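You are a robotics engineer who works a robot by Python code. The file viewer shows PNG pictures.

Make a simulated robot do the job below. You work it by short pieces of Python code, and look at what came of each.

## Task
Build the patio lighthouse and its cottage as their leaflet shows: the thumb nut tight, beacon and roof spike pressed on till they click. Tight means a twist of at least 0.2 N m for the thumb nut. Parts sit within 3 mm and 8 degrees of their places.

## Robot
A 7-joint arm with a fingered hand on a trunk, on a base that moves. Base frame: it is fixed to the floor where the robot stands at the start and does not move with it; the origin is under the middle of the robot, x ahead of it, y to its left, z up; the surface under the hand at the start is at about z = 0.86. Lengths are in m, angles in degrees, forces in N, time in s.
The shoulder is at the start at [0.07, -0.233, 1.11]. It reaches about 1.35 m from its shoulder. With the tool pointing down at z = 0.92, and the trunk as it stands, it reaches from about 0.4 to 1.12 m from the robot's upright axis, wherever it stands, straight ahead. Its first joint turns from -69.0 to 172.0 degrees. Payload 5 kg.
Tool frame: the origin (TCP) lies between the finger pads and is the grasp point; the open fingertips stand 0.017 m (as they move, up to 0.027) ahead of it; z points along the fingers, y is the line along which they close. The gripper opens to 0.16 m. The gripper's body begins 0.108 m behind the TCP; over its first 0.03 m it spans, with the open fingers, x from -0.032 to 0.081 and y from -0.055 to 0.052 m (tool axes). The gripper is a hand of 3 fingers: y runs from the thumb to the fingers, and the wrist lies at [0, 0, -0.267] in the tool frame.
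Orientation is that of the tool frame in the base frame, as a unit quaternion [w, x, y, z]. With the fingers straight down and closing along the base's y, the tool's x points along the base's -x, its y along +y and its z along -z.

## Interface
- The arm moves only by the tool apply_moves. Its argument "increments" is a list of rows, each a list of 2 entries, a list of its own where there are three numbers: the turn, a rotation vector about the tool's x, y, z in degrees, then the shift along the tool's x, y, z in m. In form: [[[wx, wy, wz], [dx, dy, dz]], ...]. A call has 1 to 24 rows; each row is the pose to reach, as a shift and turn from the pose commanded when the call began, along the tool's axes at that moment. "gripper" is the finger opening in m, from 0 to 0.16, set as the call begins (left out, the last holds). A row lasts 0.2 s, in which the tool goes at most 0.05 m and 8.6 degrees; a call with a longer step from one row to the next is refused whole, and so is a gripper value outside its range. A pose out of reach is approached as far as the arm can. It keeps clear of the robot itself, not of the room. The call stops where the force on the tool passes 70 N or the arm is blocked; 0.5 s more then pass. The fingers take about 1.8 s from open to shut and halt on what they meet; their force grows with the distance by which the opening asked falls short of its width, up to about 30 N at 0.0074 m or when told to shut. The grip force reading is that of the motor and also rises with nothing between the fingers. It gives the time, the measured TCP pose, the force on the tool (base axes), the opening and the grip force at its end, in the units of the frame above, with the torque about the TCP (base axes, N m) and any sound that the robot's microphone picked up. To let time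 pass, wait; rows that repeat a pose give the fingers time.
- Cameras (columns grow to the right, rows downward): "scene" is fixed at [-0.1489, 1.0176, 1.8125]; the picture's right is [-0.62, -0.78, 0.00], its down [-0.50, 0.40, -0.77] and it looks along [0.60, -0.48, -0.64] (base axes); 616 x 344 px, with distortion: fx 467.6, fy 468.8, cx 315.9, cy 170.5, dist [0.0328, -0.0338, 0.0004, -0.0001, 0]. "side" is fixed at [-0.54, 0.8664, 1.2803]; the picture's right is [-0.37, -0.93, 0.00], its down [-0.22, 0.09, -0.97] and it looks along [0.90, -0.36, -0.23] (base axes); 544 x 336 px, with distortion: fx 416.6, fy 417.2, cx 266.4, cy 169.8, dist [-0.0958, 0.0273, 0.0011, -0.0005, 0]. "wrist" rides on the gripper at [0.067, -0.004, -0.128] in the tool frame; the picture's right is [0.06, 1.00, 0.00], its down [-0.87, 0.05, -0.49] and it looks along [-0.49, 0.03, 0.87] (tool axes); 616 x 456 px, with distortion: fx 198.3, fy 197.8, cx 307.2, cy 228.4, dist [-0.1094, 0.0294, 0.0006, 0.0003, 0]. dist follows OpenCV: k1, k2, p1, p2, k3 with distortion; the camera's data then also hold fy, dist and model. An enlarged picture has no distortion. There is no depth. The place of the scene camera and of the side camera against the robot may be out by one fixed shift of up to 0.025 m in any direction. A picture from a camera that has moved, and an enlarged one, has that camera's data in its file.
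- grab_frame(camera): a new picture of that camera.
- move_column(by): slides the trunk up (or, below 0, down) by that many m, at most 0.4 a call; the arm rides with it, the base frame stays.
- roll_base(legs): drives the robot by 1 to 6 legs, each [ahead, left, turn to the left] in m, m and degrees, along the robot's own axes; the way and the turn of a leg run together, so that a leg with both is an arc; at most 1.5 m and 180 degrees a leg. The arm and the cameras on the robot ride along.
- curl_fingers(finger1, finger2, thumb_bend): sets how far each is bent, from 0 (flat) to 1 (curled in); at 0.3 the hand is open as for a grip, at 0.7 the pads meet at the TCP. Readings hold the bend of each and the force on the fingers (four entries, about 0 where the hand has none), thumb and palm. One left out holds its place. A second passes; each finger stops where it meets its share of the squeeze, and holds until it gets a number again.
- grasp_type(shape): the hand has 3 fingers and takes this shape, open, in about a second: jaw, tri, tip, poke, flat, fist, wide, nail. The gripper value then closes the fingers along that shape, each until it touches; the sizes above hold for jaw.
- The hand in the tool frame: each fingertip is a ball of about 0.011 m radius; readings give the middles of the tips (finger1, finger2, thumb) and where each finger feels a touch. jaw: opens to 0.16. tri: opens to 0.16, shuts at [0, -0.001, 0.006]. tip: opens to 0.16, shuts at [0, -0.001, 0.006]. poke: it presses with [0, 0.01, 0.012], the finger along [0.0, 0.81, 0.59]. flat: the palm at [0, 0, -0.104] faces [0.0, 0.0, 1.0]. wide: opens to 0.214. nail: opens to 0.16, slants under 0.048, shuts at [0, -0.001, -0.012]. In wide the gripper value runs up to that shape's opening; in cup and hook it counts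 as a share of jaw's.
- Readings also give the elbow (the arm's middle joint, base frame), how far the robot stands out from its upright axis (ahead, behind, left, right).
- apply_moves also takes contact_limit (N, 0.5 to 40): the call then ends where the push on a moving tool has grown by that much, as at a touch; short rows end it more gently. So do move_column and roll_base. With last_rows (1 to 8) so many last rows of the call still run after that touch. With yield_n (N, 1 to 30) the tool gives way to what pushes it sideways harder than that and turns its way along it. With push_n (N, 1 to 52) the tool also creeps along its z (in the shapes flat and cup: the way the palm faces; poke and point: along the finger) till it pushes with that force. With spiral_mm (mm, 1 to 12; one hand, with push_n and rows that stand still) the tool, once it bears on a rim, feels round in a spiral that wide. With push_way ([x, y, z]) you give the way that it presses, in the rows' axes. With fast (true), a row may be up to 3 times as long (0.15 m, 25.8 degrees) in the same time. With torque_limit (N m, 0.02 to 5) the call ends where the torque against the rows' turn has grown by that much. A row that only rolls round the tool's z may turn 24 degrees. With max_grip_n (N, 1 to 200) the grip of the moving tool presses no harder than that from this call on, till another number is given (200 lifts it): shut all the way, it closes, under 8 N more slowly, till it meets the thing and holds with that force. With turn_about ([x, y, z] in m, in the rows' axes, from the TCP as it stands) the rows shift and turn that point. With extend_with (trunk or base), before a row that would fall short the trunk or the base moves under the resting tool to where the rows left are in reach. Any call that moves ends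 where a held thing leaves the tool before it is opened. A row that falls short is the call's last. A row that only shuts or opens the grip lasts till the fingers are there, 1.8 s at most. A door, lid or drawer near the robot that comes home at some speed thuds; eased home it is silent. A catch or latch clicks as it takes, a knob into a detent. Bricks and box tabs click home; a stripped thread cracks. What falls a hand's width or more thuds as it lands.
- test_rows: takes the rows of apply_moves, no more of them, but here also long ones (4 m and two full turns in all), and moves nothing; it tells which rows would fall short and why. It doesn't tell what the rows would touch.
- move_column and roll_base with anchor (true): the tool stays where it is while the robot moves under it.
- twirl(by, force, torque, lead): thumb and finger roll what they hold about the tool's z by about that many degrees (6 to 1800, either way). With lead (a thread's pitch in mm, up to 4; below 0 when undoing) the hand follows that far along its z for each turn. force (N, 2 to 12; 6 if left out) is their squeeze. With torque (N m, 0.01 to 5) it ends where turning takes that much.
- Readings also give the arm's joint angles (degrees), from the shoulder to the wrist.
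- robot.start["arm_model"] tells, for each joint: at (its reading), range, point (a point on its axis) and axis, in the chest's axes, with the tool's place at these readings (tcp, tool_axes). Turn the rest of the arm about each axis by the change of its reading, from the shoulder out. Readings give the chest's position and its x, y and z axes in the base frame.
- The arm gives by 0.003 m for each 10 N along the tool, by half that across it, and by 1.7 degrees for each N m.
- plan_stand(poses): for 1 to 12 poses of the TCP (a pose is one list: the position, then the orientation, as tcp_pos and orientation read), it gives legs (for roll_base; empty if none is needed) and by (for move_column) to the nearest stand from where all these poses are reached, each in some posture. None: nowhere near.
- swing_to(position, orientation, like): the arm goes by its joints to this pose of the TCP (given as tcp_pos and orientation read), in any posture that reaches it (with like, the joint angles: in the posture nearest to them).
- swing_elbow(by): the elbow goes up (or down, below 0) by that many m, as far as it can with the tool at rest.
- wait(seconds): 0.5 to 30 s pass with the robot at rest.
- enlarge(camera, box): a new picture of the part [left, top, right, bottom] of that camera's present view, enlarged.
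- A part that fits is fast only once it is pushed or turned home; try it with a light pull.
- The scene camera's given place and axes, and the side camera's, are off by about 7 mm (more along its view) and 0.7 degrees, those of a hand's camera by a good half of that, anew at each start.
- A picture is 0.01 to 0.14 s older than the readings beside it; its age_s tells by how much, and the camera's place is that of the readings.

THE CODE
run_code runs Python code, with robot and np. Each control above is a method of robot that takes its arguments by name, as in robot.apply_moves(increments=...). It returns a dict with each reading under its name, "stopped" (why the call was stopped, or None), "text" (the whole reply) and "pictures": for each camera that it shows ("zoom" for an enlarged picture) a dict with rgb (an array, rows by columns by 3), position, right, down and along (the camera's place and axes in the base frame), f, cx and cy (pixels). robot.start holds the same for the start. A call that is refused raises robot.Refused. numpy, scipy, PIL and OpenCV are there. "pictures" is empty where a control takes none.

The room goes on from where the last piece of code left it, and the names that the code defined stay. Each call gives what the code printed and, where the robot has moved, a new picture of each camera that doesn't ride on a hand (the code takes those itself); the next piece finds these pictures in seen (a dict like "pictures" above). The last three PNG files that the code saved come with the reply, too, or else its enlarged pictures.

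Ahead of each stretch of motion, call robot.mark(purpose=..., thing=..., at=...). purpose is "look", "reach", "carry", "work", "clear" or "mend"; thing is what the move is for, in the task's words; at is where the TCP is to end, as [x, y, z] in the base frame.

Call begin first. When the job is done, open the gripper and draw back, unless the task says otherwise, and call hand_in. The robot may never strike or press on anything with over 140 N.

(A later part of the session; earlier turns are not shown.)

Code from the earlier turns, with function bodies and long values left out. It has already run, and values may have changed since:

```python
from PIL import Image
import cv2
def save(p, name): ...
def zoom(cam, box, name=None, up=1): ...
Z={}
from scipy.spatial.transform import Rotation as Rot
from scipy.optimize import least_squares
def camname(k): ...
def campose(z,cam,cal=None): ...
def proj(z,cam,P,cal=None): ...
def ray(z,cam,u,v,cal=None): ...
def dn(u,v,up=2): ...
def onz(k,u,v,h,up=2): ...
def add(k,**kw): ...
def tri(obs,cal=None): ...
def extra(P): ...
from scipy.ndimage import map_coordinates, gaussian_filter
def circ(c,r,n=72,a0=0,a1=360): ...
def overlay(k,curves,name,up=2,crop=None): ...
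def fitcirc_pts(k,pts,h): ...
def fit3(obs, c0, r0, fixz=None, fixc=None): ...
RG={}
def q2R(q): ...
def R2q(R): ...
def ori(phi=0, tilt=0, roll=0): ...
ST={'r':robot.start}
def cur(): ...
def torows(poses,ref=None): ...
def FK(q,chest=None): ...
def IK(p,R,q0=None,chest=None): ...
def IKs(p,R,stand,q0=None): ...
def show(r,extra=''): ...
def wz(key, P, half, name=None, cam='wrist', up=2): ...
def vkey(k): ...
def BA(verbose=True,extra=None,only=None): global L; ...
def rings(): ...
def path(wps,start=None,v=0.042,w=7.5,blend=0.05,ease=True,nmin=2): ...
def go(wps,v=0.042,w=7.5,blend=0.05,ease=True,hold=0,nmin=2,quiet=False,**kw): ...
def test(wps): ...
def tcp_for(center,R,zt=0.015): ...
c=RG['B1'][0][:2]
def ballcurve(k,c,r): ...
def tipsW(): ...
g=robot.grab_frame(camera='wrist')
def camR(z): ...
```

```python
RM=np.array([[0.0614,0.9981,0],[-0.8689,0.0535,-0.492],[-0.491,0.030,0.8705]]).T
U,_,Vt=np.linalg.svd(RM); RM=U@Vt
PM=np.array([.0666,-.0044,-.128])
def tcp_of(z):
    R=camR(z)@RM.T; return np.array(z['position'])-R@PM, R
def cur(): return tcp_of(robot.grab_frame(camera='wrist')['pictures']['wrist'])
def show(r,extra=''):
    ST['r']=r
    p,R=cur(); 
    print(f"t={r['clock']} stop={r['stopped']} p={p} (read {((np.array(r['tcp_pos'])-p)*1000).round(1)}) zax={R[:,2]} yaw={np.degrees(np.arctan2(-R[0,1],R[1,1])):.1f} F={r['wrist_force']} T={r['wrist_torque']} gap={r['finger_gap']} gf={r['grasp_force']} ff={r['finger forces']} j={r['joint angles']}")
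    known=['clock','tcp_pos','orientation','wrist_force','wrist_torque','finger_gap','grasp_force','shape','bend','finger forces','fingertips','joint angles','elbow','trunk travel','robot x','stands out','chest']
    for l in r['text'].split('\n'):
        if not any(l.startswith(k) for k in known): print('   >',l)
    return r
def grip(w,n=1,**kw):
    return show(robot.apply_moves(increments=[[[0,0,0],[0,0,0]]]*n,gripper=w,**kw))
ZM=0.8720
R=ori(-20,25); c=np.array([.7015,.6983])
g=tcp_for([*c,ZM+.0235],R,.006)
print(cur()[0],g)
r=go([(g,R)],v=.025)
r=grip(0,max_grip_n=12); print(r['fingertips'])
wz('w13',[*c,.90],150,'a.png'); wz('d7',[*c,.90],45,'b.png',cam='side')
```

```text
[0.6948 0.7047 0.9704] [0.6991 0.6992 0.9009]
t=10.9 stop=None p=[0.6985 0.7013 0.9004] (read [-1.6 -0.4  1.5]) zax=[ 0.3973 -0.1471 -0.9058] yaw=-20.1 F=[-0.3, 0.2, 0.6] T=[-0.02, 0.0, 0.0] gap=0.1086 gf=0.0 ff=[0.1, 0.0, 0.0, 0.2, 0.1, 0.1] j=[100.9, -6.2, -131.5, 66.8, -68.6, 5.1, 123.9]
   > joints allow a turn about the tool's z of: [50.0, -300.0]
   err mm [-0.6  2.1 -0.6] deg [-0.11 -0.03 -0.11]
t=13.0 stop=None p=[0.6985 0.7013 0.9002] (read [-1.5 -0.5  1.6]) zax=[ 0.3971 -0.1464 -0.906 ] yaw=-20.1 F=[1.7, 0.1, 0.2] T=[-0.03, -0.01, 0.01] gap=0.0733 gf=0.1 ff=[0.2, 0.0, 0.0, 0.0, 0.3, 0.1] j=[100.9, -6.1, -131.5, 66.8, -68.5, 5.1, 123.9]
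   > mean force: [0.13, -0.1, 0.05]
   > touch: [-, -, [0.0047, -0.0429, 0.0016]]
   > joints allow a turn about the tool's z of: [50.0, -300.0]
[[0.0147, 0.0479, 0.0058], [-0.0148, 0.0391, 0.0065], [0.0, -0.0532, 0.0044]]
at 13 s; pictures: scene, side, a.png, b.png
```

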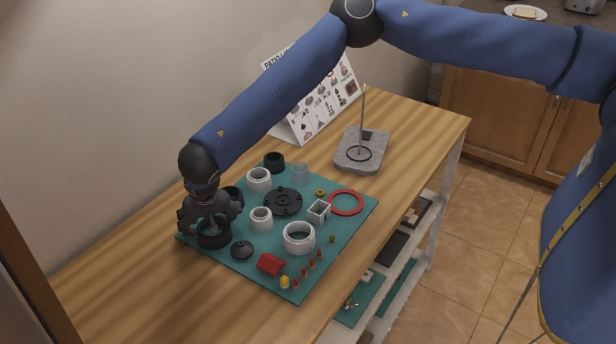

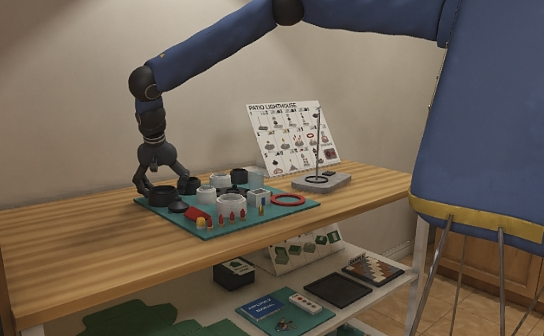

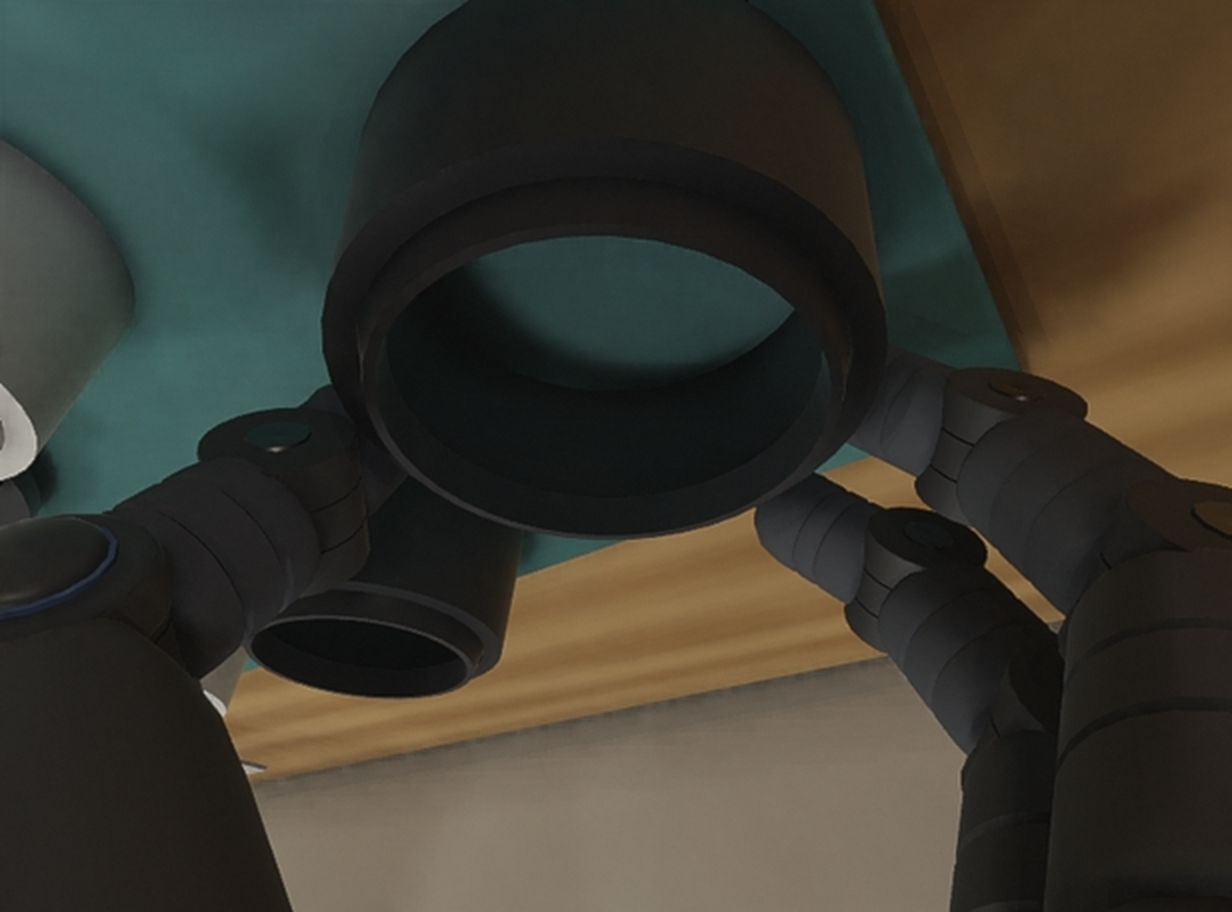

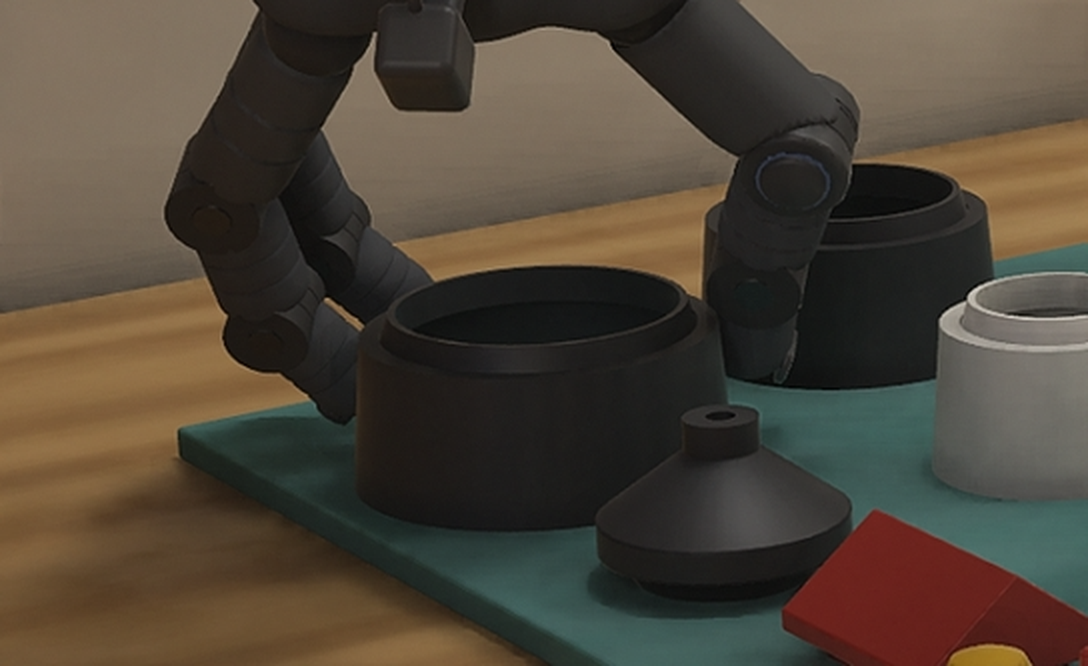

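```python
x,e=fit3([('w13',[(600,235),(823,362),(610,533),(386,358)]),('d7',[(398,316),(540,268),(682,304),(540,343)])],[*c,.916],.0347); print(x,e)
p,R=cur(); print('ring in tool',R.T@(np.array([x[0],x[1],.8955])-p)); print(tipsW())
print(r['text'])
overlay('w13',[ballcurve('w13',t,.011) for t in tipsW()],'a.png')
wz('s6',[*c,.90],50,'b.png',cam='scene')
```

```text
[0.672  0.705  0.915  0.0342] 1.86
ring in tool [ 0.0258 -0.0056 -0.0068]
[array([0.7048, 0.75  , 0.8887]), array([0.7271, 0.7325, 0.9005]), array([0.682 , 0.6507, 0.8963])]
clock: 13.0
tcp_pos: [0.697, 0.7008, 0.9018]
orientation: [0.214, 0.172, 0.961, -0.038]
wrist_force: [1.7, 0.1, 0.2]
mean force: [0.13, -0.1, 0.05]
wrist_torque: [-0.03, -0.01, 0.01]
finger_gap: 0.0733
grasp_force: 0.1
shape: jaw
bend: [0.52, 0.55, 0.5]
finger forces: [0.2, 0.0, 0.0, 0.0, 0.3, 0.1]
fingertips: [[0.0147, 0.0479, 0.0058], [-0.0148, 0.0391, 0.0065], [0.0, -0.0532, 0.0044]]
touch: [-, -, [0.0047, -0.0429, 0.0016]]
joint angles: [100.9, -6.1, -131.5, 66.8, -68.5, 5.1, 123.9]
elbow: [0.506, 0.3784, 1.4409]
joints allow a turn about the tool's z of: [50.0, -300.0]
trunk travel left (down, up): [-0.749, 0.191]
robot x, y, heading: [-0.1021, 0.1943, 30.2]
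stands out: [1.013, 0.28, 0.28, 0.311]
chest position: [-0.0954, 0.1957, 1.3589]
chest axes: [[0.8628, 0.5056, -0.0056], [-0.5056, 0.8628, 0.001], [0.0054, 0.002, 1.0]]
at 13 s; pictures: a.png, b.png
```

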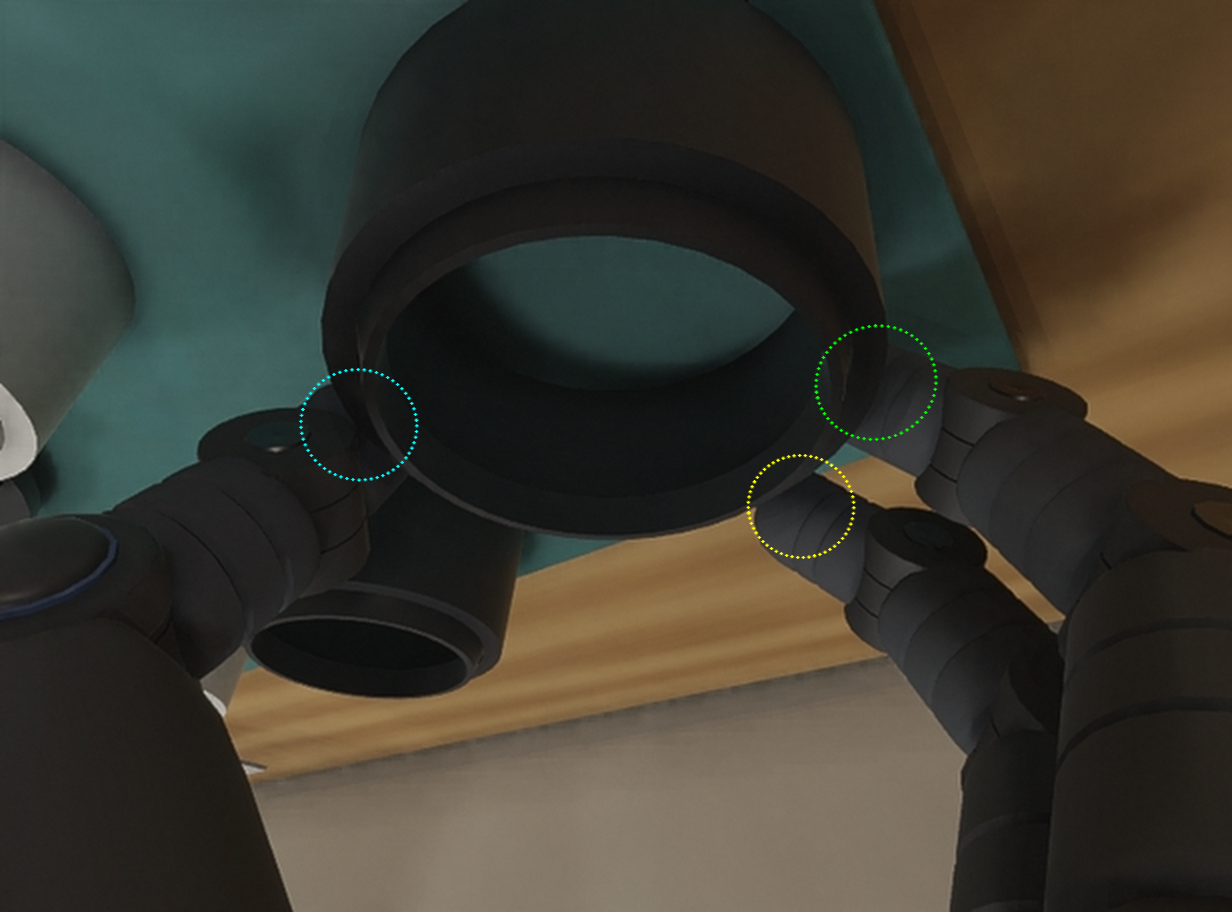

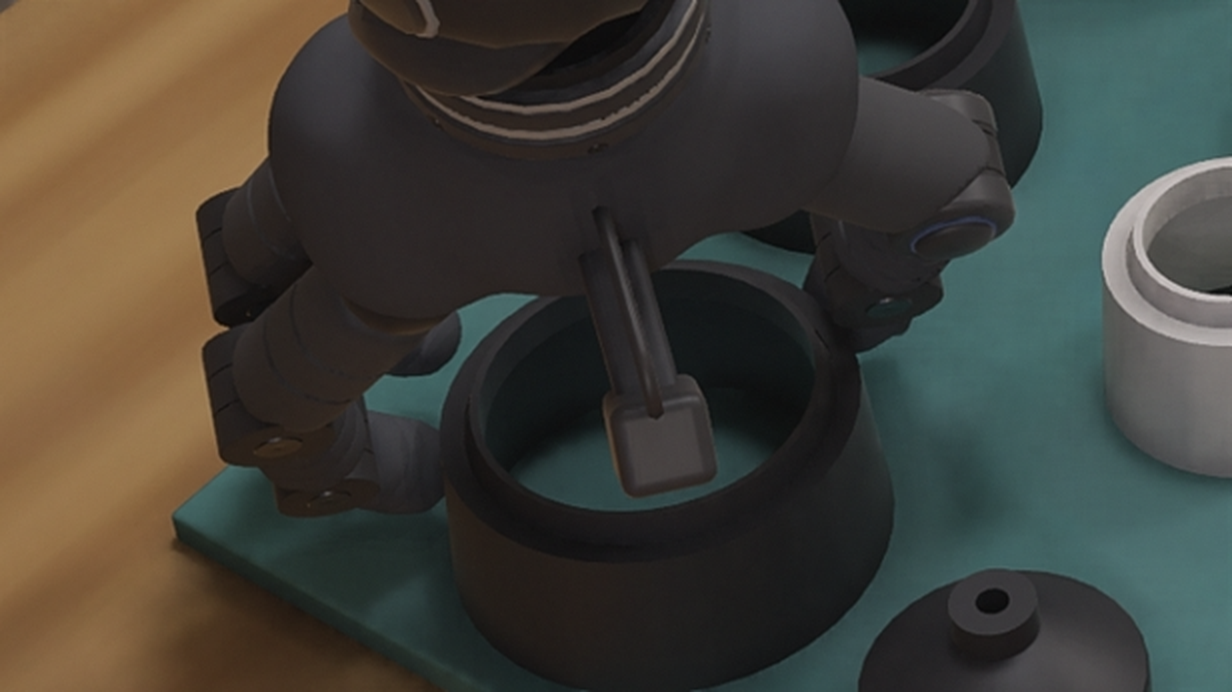

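```python
x,e=fit3([('w13',[(600,235),(823,362),(610,533),(386,358)])],[.672,.705,.916],.0347,fixz=.9162); print(x,e)
x2,e=fit3([('s6',[(484,415),(650,285),(812,378),(645,511)]),('d7',[(398,316),(540,268),(682,304),(540,343)])],[.672,.705,.916],.0347); print(x2,e)
c=(x[:2]+x2[:2])/2
R=ori(-20,25); fw=np.array([np.cos(np.radians(-20)),np.sin(np.radians(-20)),0])
g=tcp_for([*c,ZM+.0225],R,.0055)-fw*.002+R[:,1]*.0008
robot.mark(purpose='mend',thing='largest black tower ring',at=g.tolist())
r=go([(g,R)],v=.012,gripper=0.106,max_grip_n=200)
wz('w14',[*c,.90],150,'a.png')
overlay('w14',[ballcurve('w14',t,.011) for t in tipsW()]+[circ([*c,.9162],.0347)],'a.png'); print(r['fingertips'])
wz('s7',[*c,.90],50,None,cam='scene'); overlay('s7',[ballcurve('s7',t,.011) for t in tipsW()]+[circ([*c,.9162],.0347)],'b.png')
```

```text
[0.67   0.706  0.9162 0.0332] 0.9
[0.6694 0.7049 0.9162 0.0339] 1.52
t=14.4 stop=None p=[0.6667 0.7053 0.9   ] (read [-1.4  1.4 -1.2]) zax=[ 0.4001 -0.1409 -0.9056] yaw=-19.6 F=[0.9, 0.7, -0.3] T=[0.03, 0.02, 0.04] gap=0.1034 gf=0.1 ff=[0.1, 0.0, 0.1, 0.0, 0.1, 0.1] j=[101.2, -6.6, -130.0, 69.8, -69.6, 3.7, 126.5]
   > joints allow a turn about the tool's z of: [50.0, -300.0]
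   err mm [ 0.8 -2.4  0.6] deg [ 0.03 -0.12  0.45]
[[0.0149, 0.0635, 0.0062], [-0.0153, 0.0629, 0.0069], [-0.0005, -0.0652, 0.0051]]
at 14 s; pictures: scene, side, a.png, b.png
```

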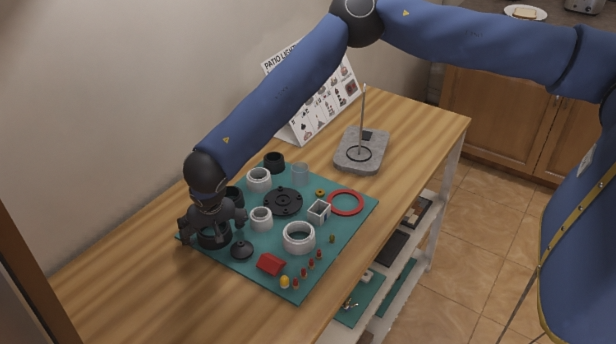

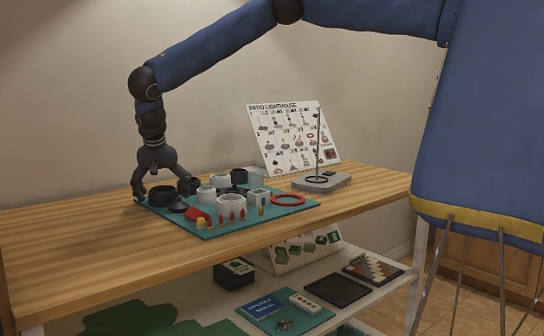

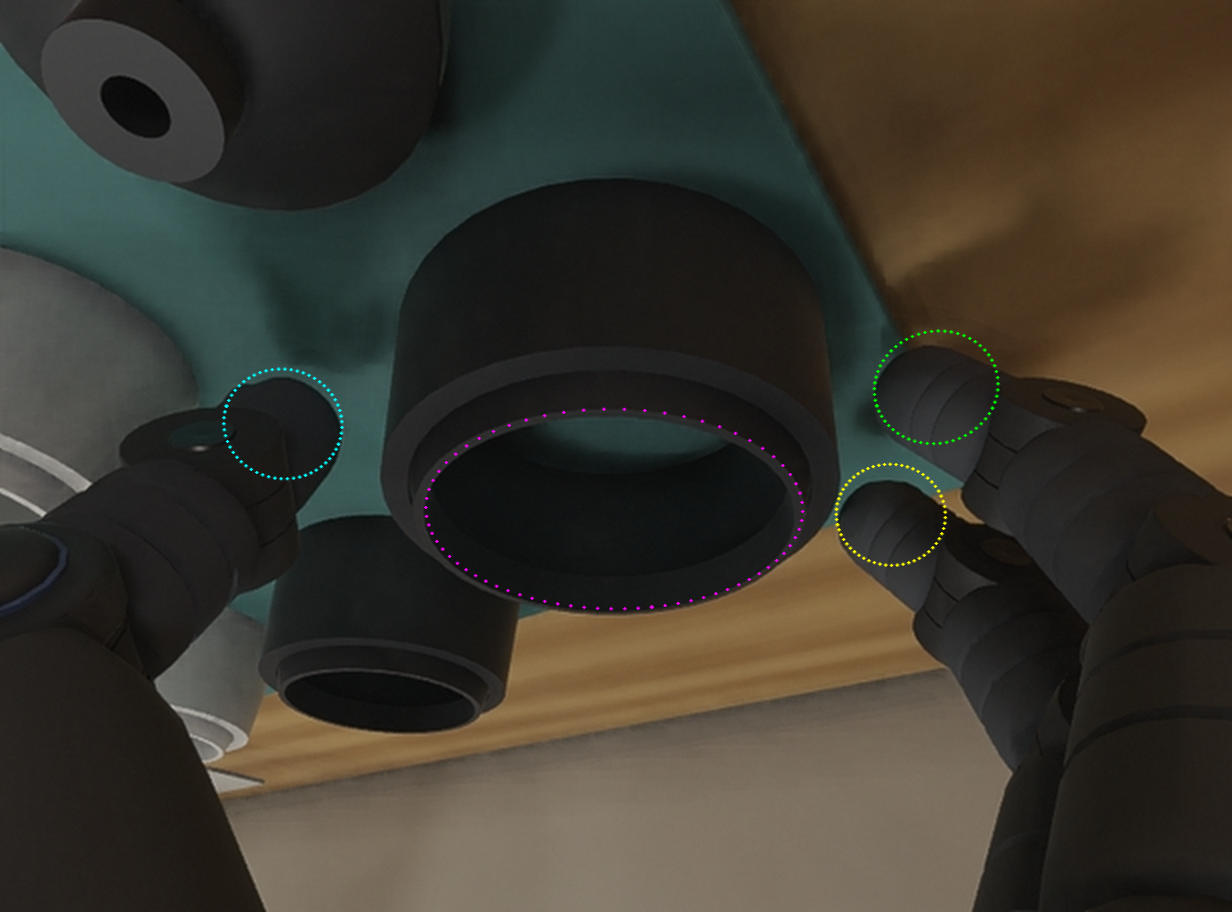

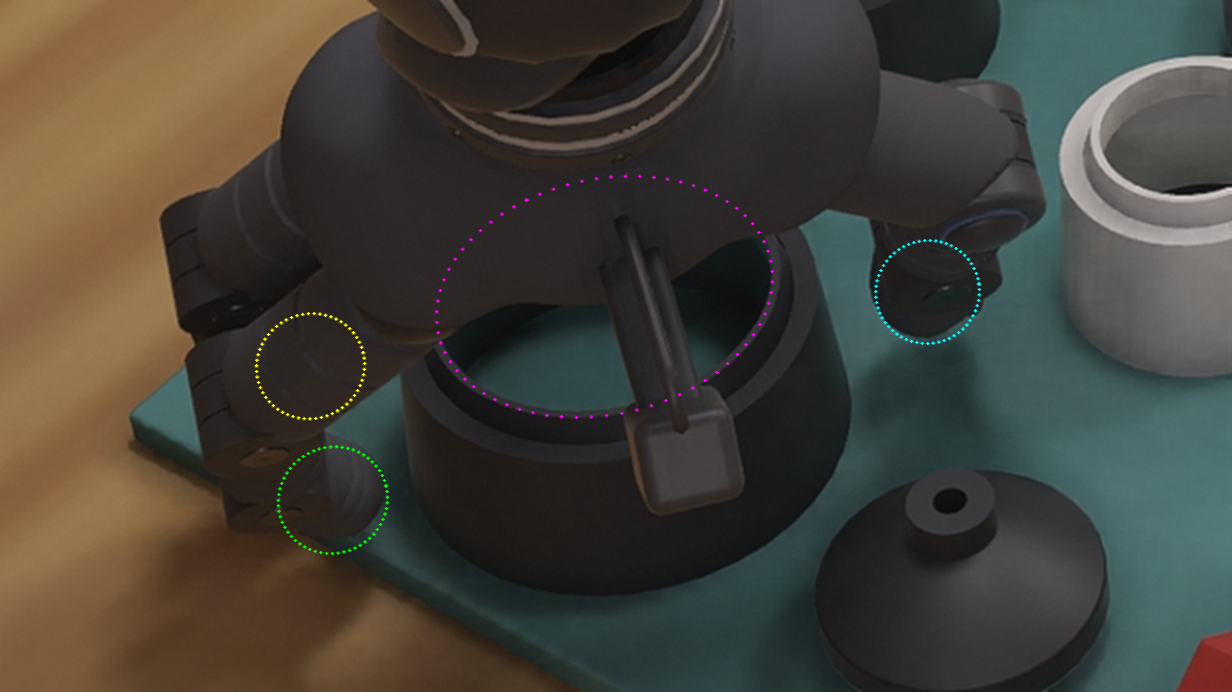

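```python
print('roofh pred',proj(Z['w14'],'wrist',L['roofh'])*2+.5, onz('w14',135,106,L['roofh'][2])-L['roofh'], onz('s7',950,501,L['roofh'][2])-L['roofh'])
r=grip(0.084); print(r['fingertips'],r['bend'])
wz('w15',[*c,.90],150,None)
overlay('w15',[ballcurve('w15',t,.011) for t in tipsW()]+[circ([*c,.9162],.0347)],'a.png')
```

```text
roofh pred [[139.4659 108.231 ]] [-0.0003 -0.0003  0.    ] [-0.0004  0.      0.    ]
t=15.9 stop=None p=[0.6669 0.7052 0.8998] (read [-1.4  1.4 -1.3]) zax=[ 0.3992 -0.1415 -0.9059] yaw=-19.6 F=[0.1, -0.8, 0.0] T=[-0.03, 0.04, 0.01] gap=0.0821 gf=4.3 ff=[3.7, 3.8, 0.1, 0.0, 7.9, 0.1] j=[101.1, -6.6, -130.0, 69.8, -69.6, 3.7, 126.5]
   > mean force: [-0.04, 0.15, -0.08]
   > touch: [[0.0115, 0.0432, 0.0076], [-0.0123, 0.0425, 0.0064], [0.0013, -0.0449, 0.0052]]
   > joints allow a turn about the tool's z of: [50.0, -300.0]
[[0.0153, 0.0502, 0.0064], [-0.0151, 0.0503, 0.0058], [0.0002, -0.0548, 0.0058]] [0.5, 0.5, 0.49]
at 16 s; pictures: scene, side, a.png
```

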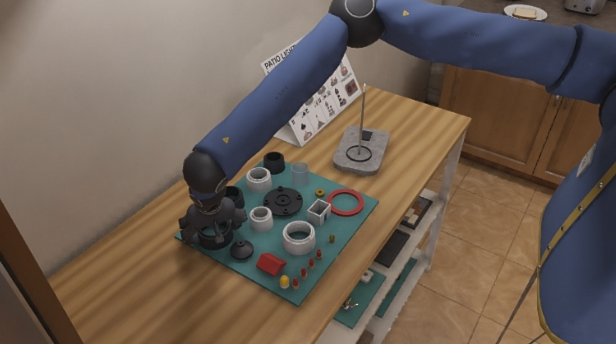

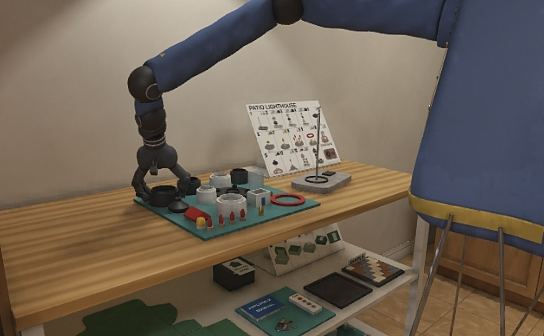

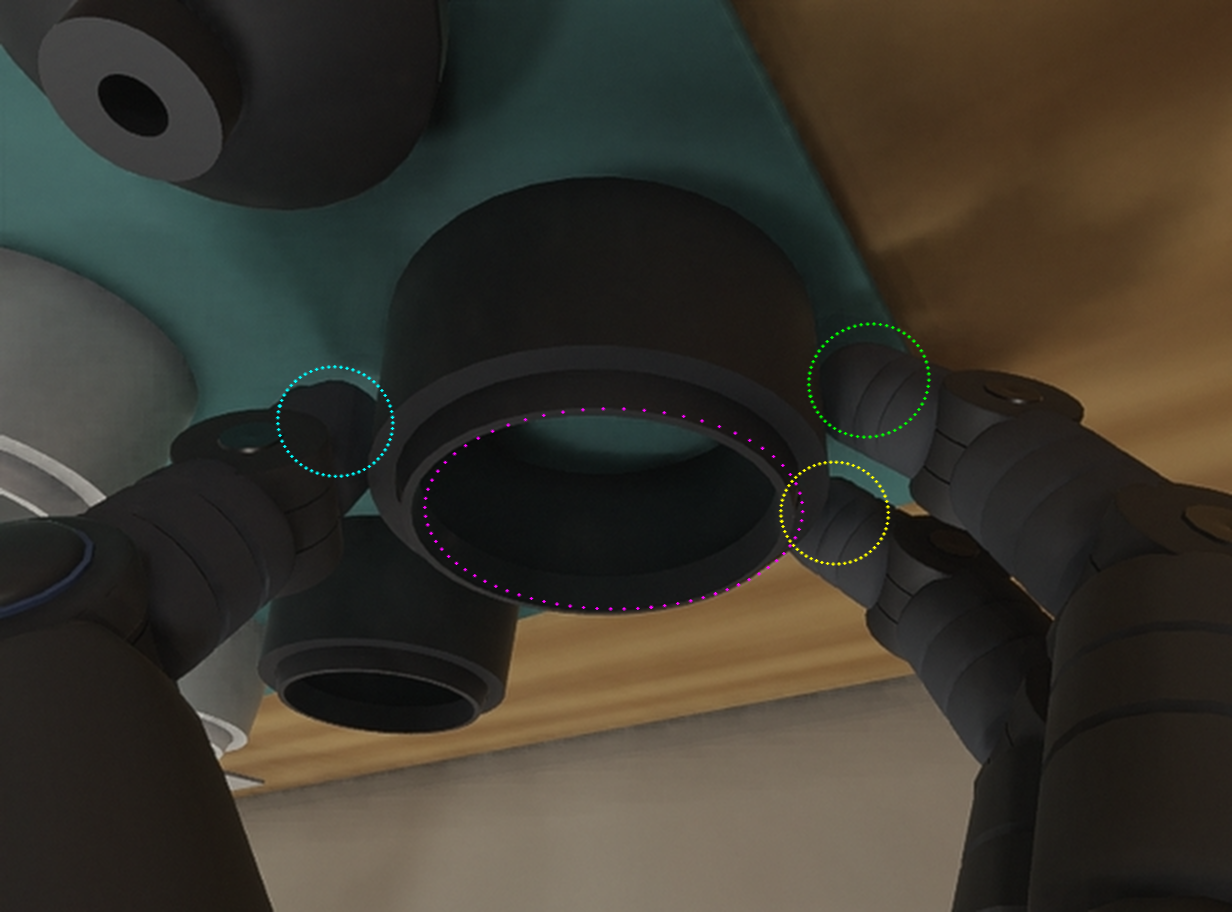

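```python
ROD=L['rodb'][:2].copy(); ZB=L['rodb'][2]; ZT=L['rodt'][2]
def carry_to_rod(R,gt,ztop=1.197,lift=.08,**kw):
    p,_=cur(); d=p[:2]-gt[:2]; d/=np.linalg.norm(d)
    return go([(p+[0,0,lift],_),([*(gt[:2]+d*.105),ztop],R),([*gt[:2],ztop+.004],R),(gt,R)],blend=.04,**kw)
p,Rg=cur(); INH=Rg.T@(np.array([*(c-Rg[:2,1]*.002),ZM])-p); print('ring bottom centre in tool',INH)
R=Rg.copy(); R=ori(-20,25)
gt=np.array([*ROD,ZB])-R@INH
robot.mark(purpose='carry',thing='largest black tower ring',at=gt.tolist())
r=carry_to_rod(R,gt+[0,0,.018])
wz('w16',[*ROD,.915],150,'a.png'); wz('d8',[*ROD,.92],40,'b.png',cam='side')
```

```text
ring bottom centre in tool [ 0.0094 -0.0008  0.0262]
t=22.5 stop=None p=[0.6874 0.1776 0.9343] (read [-1.9  1.2  0.5]) zax=[ 0.3959 -0.1432 -0.907 ] yaw=-20.2 F=[0.2, -0.2, -0.2] T=[-0.01, 0.0, 0.03] gap=0.0845 gf=1.6 ff=[0.9, 1.0, 0.1, 0.1, 1.7, 0.1] j=[114.8, 46.3, -137.3, 123.6, -70.5, -22.5, 123.4]
   > touch: [[0.0119, 0.0428, 0.0088], [-0.0114, 0.0423, 0.0056], [0.0015, -0.0456, 0.005]]
   > joints allow a turn about the tool's z of: [50.0, -290.0]
   err mm [-0.8  0.6 -1. ] deg [ 0.17  0.05 -0.19]
at 23 s; pictures: scene, side, a.png, b.png
```

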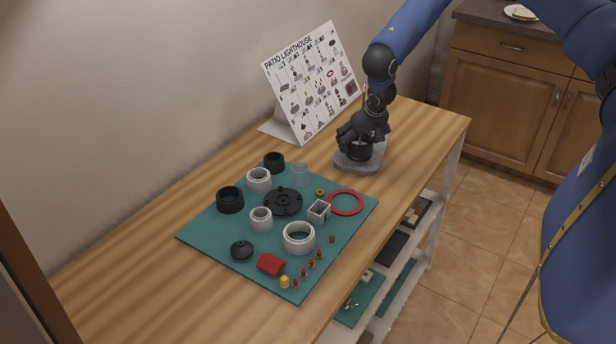

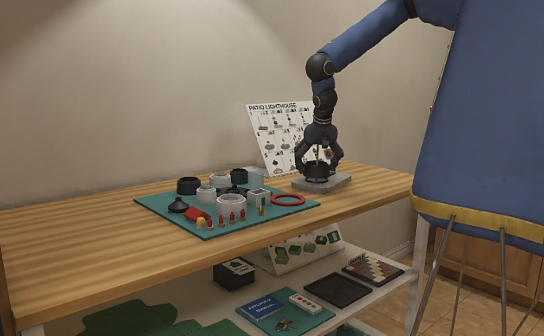

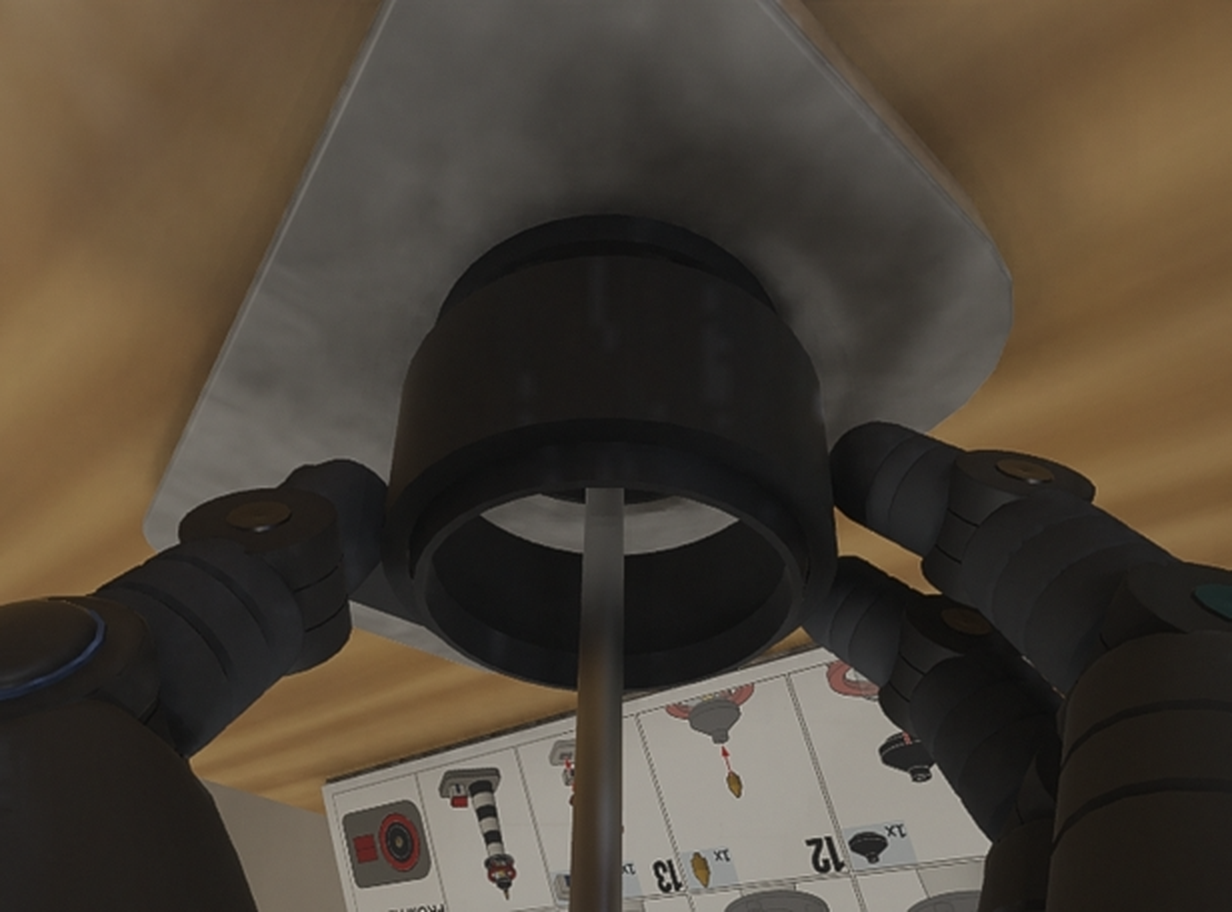

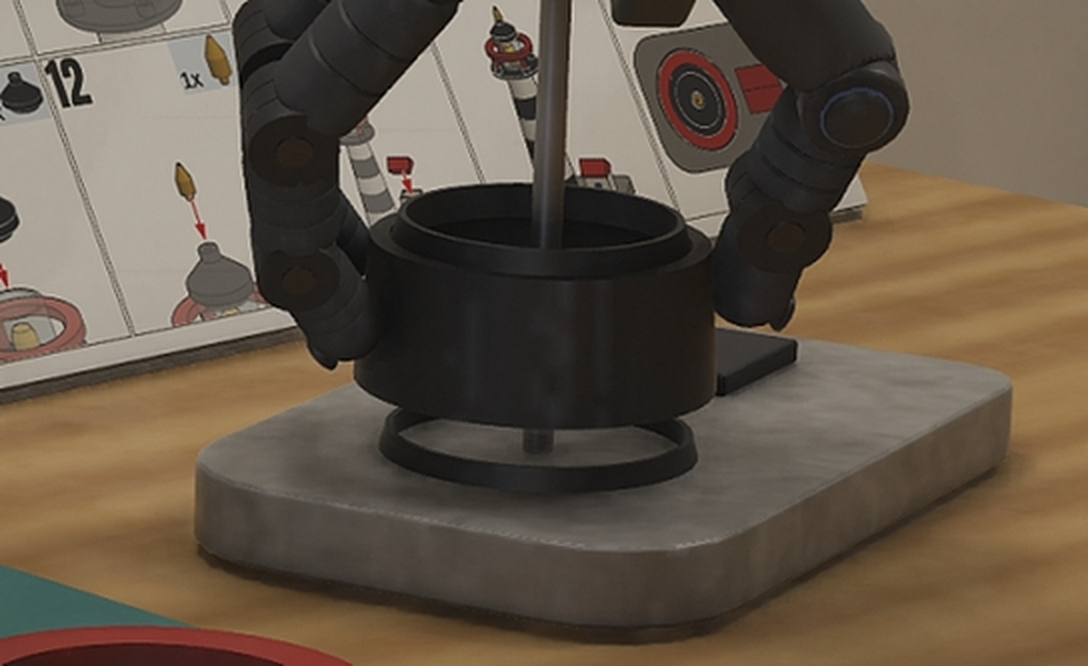

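```python
def prep(k):
    z=Z[k]
    if 'g' not in z:
        g=np.sqrt(z['rgb'].astype(float)+4); z['g']=np.stack([gaussian_filter(g[...,i],0.7) for i in range(3)],-1)
    return z['g']
def edge_search(k,uv,nv,s,thr=0.06):
    g=prep(k); t=np.arange(-s-1,s+1.01,.25); tv=np.c_[-nv[:,1],nv[:,0]]; prof=0
    for o in (-1,0,1):
        X=uv[:,None,:]+t[None,:,None]*nv[:,None,:]+o*tv[:,None,:]
        prof=prof+np.stack([map_coordinates(g[...,i],[X[...,1],X[...,0]],order=1,mode='nearest') for i in range(3)],-1)/3
    gr=np.linalg.norm(prof[:,4:]-prof[:,:-4],axis=2); tt=t[2:-2]
    pk=(gr>=np.roll(gr,1,1))&(gr>=np.roll(gr,-1,1)); pk[:,0]=pk[:,-1]=False
    sc=np.sqrt(gr)*pk*np.exp(-.5*(tt/(.7*s))**2); i=sc.argmax(1); a=np.arange(len(uv))
    H,W=g.shape[:2]; ok=(sc[a,i]>0)&(gr[a,i]>thr)&(uv[:,0]>3)&(uv[:,0]<W-4)&(uv[:,1]>3)&(uv[:,1]<H-4)
    return tt[i],ok
def rotm(rx,ry): return Rot.from_rotvec([rx,ry,0]).as_matrix()
def rev_points(model,x,k,n=60):
    """model: list of ('c',r,h,vis) or ('s',r0,h0,r1,h1); x=(x,y,z,rx,ry); returns local pts, local tangents"""
    cp,_=campose(Z[k],camname(k)); cl=rotm(x[3],x[4]).T@(cp-x[:3]); a0=np.arctan2(cl[1],cl[0]); dd=np.hypot(cl[0],cl[1]); P=[];T=[]
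    for m in model:
        if m[0]=='c':
            _,r,h,vis=m[:4]
            if len(m)>4 and k[0] not in m[4]: continue
            if vis=='all': a=np.linspace(0,2*np.pi,n,endpoint=False)
            elif vis=='near': a=a0+np.linspace(-1.1,1.1,n//2)
            elif vis=='far': a=a0+np.pi+np.linspace(-1.2,1.2,n//2)
            else: a=a0+np.radians(np.linspace(vis[0],vis[1],max(4,int(n*(vis[1]-vis[0])/300))))
            P.append(np.c_[r*np.cos(a),r*np.sin(a),np.full(len(a),h)]); T.append(np.c_[-np.sin(a),np.cos(a),0*a])
        else:
            _,r0,h0,r1,h1=m[:5]
            if len(m)>5 and k[0] not in m[5]: continue
            sl=(r1-r0)/(h1-h0); ca=np.clip((r0+sl*(cl[2]-h0))/dd,-1,1); 
            if abs(ca)>=1: continue
            for sg in (-1,1):
                a=a0+sg*np.arccos(ca); u=np.linspace(.1,.9,10); r=r0+(r1-r0)*u
                P.append(np.c_[r*np.cos(a),r*np.sin(a),h0+(h1-h0)*u]); T.append(np.tile([sl*np.cos(a),sl*np.sin(a),1],(10,1)))
    return np.vstack(P),np.vstack(T)
def fitrev(keys,model,x0,sig=(.003,.003,.003,.05,.05),sched=(2.0,1.2,.7,.5),pts=None,name=None,verbose=True):
    x0=np.r_[x0,np.zeros(5-len(x0))]; x=x0.copy(); pts=pts or rev_points
    for smm in sched:
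        dat=[]
        for k in keys:
            P,T=pts(model,x,k); Rm=rotm(x[3],x[4]); W=P@Rm.T+x[:3]
            uv=proj(Z[k],camname(k),W); t=proj(Z[k],camname(k),W+T@Rm.T*1e-4)-uv; t/=np.linalg.norm(t,axis=1)[:,None]; nv=np.c_[-t[:,1],t[:,0]]
            cp,Rc=campose(Z[k],camname(k)); ppm=Z[k]['f']/((x[:3]-cp)@Rc[:,2])/1000
            d,ok=edge_search(k,uv,nv,max(1.5,smm*ppm)); dat.append((k,P[ok],(uv+d[:,None]*nv)[ok],nv[ok],ppm,len(P)))
        def res(x):
            return np.concatenate([((proj(Z[k],camname(k),P@rotm(x[3],x[4]).T+x[:3])-q)*nv).sum(1)/max(.5,ppm*.15) for k,P,q,nv,ppm,_ in dat]+[(x-x0)/np.array(sig)*3])
        x=least_squares(res,x,loss='cauchy',f_scale=1.0 if smm<1 else 2.5,x_scale=[.001]*3+[.02]*2).x
    if verbose:
        r=res(x)[:-5]; print('fit',x[:3].round(4),'tilt',np.degrees(x[3:]).round(1),'inl',int((np.abs(r)<1.5).sum()),'/',sum(d[-1] for d in dat))
    if name:
        ims=[]
        for k in keys:
            P,_=pts(model,x,k); W=P@rotm(x[3],x[4]).T+x[:3]; ims.append(crop_over(k,W))
        h=max(i.shape[0] for i in ims); Image.fromarray(np.hstack([np.pad(i,((0,h-i.shape[0]),(0,0),(0,0))) for i in ims])).save(name)
    return x
def crop_over(k,W,size=560,gam=.7,mar=.25):
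    z=Z[k]; uv=proj(z,camname(k),W); c=(uv.min(0)+uv.max(0))/2; hs=(uv.max(0)-uv.min(0)).max()*(.5+mar); s=size/(2*hs)
    M=np.array([[s,0,size/2-s*c[0]],[0,s,size/2-s*c[1]]]); im=cv2.warpAffine((255*(z['rgb']/255.)**gam).astype(np.uint8),M,(size,size),flags=cv2.INTER_CUBIC)
    for u,v in uv@M[:,:2].T+M[:,2]: cv2.circle(im,(int(u*16),int(v*16)),14,(0,255,0),-1,cv2.LINE_AA,4)
    return im
def ringmodel(i):
    o=.003*i
    return [('c',.0466-o,0,'near'),('c',.0437-o,.038,(-110,110)),('c',.0346-o,.044,'all'),('s',.0466-o,0,.0437-o,.038)]
for nm,i,ks in (('W1',1,['s3','d3','w8']),('W3',5,['s1','d5','w8'])):
    x=fitrev(ks,ringmodel(i),[*RG[nm][0][:2],ZM],sig=(.003,.003,.003,.001,.001),name='a.png' if i==1 else None)
p,Rc=cur()
x=fitrev(['w16','d8'],ringmodel(0),p+Rc@INH,name='b.png'); print((x[:3]-[*ROD,ZB])*1000)
x=fitrev(['w16'],ringmodel(0),p+Rc@INH); x=fitrev(['d8'],ringmodel(0),p+Rc@INH)
seat=[('c',.0412,0,'near'),('c',.040,.006,(-80,80),'d')]
xs=fitrev(['w16','d8'],seat,[*ROD,ZB],sig=(.003,.003,.001,.0001,.0001),name='c.png')
```

```text
fit [0.5206 0.5396 0.8726] tilt [-0.  -0.7] inl 332 / 462
fit [0.6361 0.5817 0.8721] tilt [ 0. -0.] inl 357 / 462
fit [0.69   0.1753 0.9074] tilt [-1.  -0.6] inl 174 / 308
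[-0.2915 -0.1016 17.9823]
fit [0.6891 0.1763 0.9081] tilt [ 0.3 -0.3] inl 76 / 154
fit [0.6921 0.1766 0.9072] tilt [-0.3 -1.2] inl 136 / 154
fit [0.6902 0.1755 0.889 ] tilt [-0.  0.] inl 51 / 92
at 23 s; pictures: a.png, b.png, c.png
```

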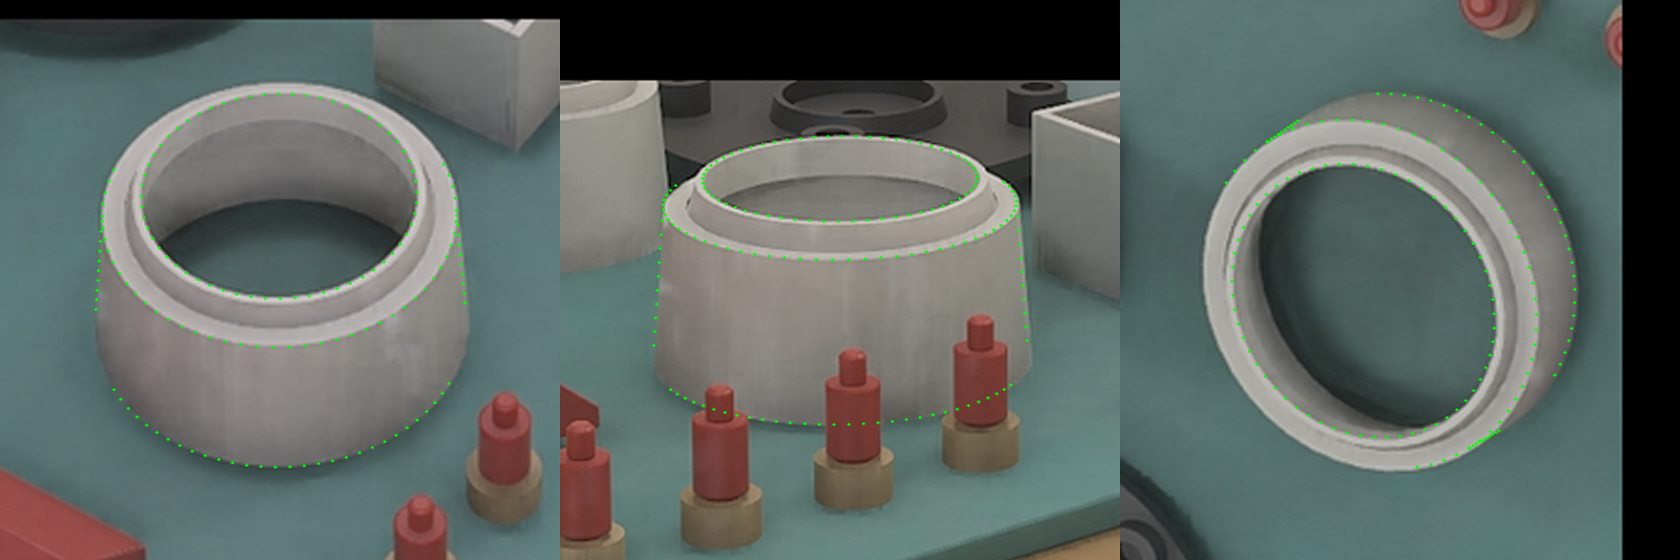

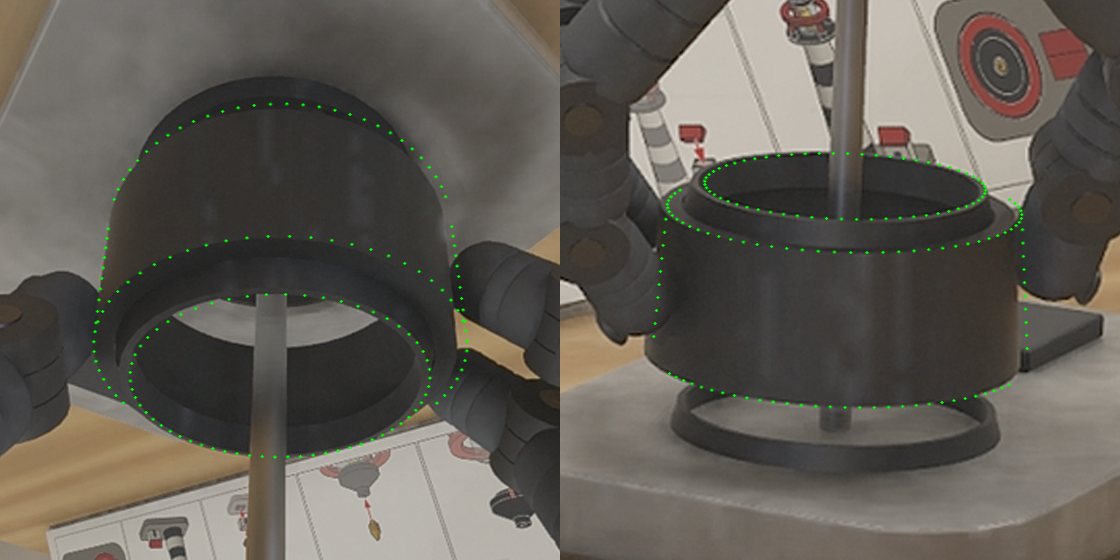

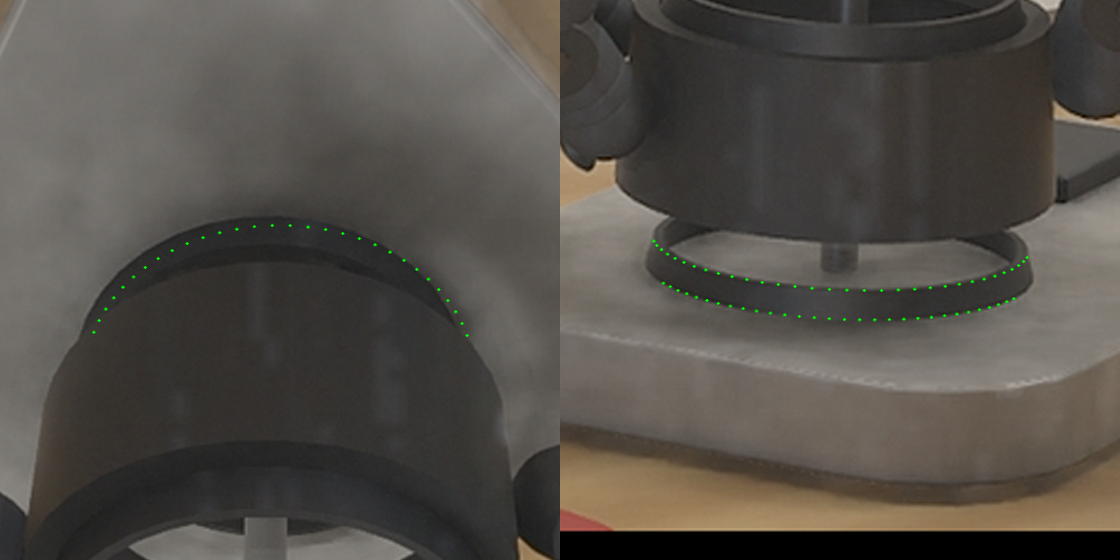

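```python
def rodmodel(h0,h1): return [('s',.004,h0,.004,h1)]
seat=[('c',.0414,0,'near')]+rodmodel(.14,.20)[:0]
xs=fitrev(['w16'],seat,[*(ROD-Rc[:2,1]*.002+[-.001,0]),ZB],sig=(.003,.003,.0005,.0001,.0001),sched=(3,2,1.2,.7,.5),name='a.png')
x=fitrev(['w16'],ringmodel(0),[.6888,.1748,.908],sched=(2,1.2,.7,.5),name='b.png')
print('wrist rel',(x[:3]-xs[:3])*1000)
xs2=fitrev(['d8'],[('c',.0414,0,'near'),('c',.040,.006,(-80,80))],[*ROD,ZB],sig=(.003,.003,.0005,.0001,.0001))
x2=fitrev(['d8'],ringmodel(0),[.691,.1766,.908],name='c.png'); print('side rel',(x2[:3]-xs2[:3])*1000)
```

```text
fit [0.6882 0.1741 0.8893] tilt [-0. -0.] inl 27 / 30
fit [0.6922 0.1737 0.9056] tilt [-0.4 -1. ] inl 128 / 154
wrist rel [ 3.9665 -0.3748 16.2083]
fit [0.6892 0.1762 0.8894] tilt [-0. -0.] inl 48 / 62
fit [0.6914 0.177  0.9074] tilt [-0.3 -1.2] inl 139 / 154
side rel [ 2.2326  0.8254 18.0385]
at 23 s; pictures: a.png, b.png, c.png
```

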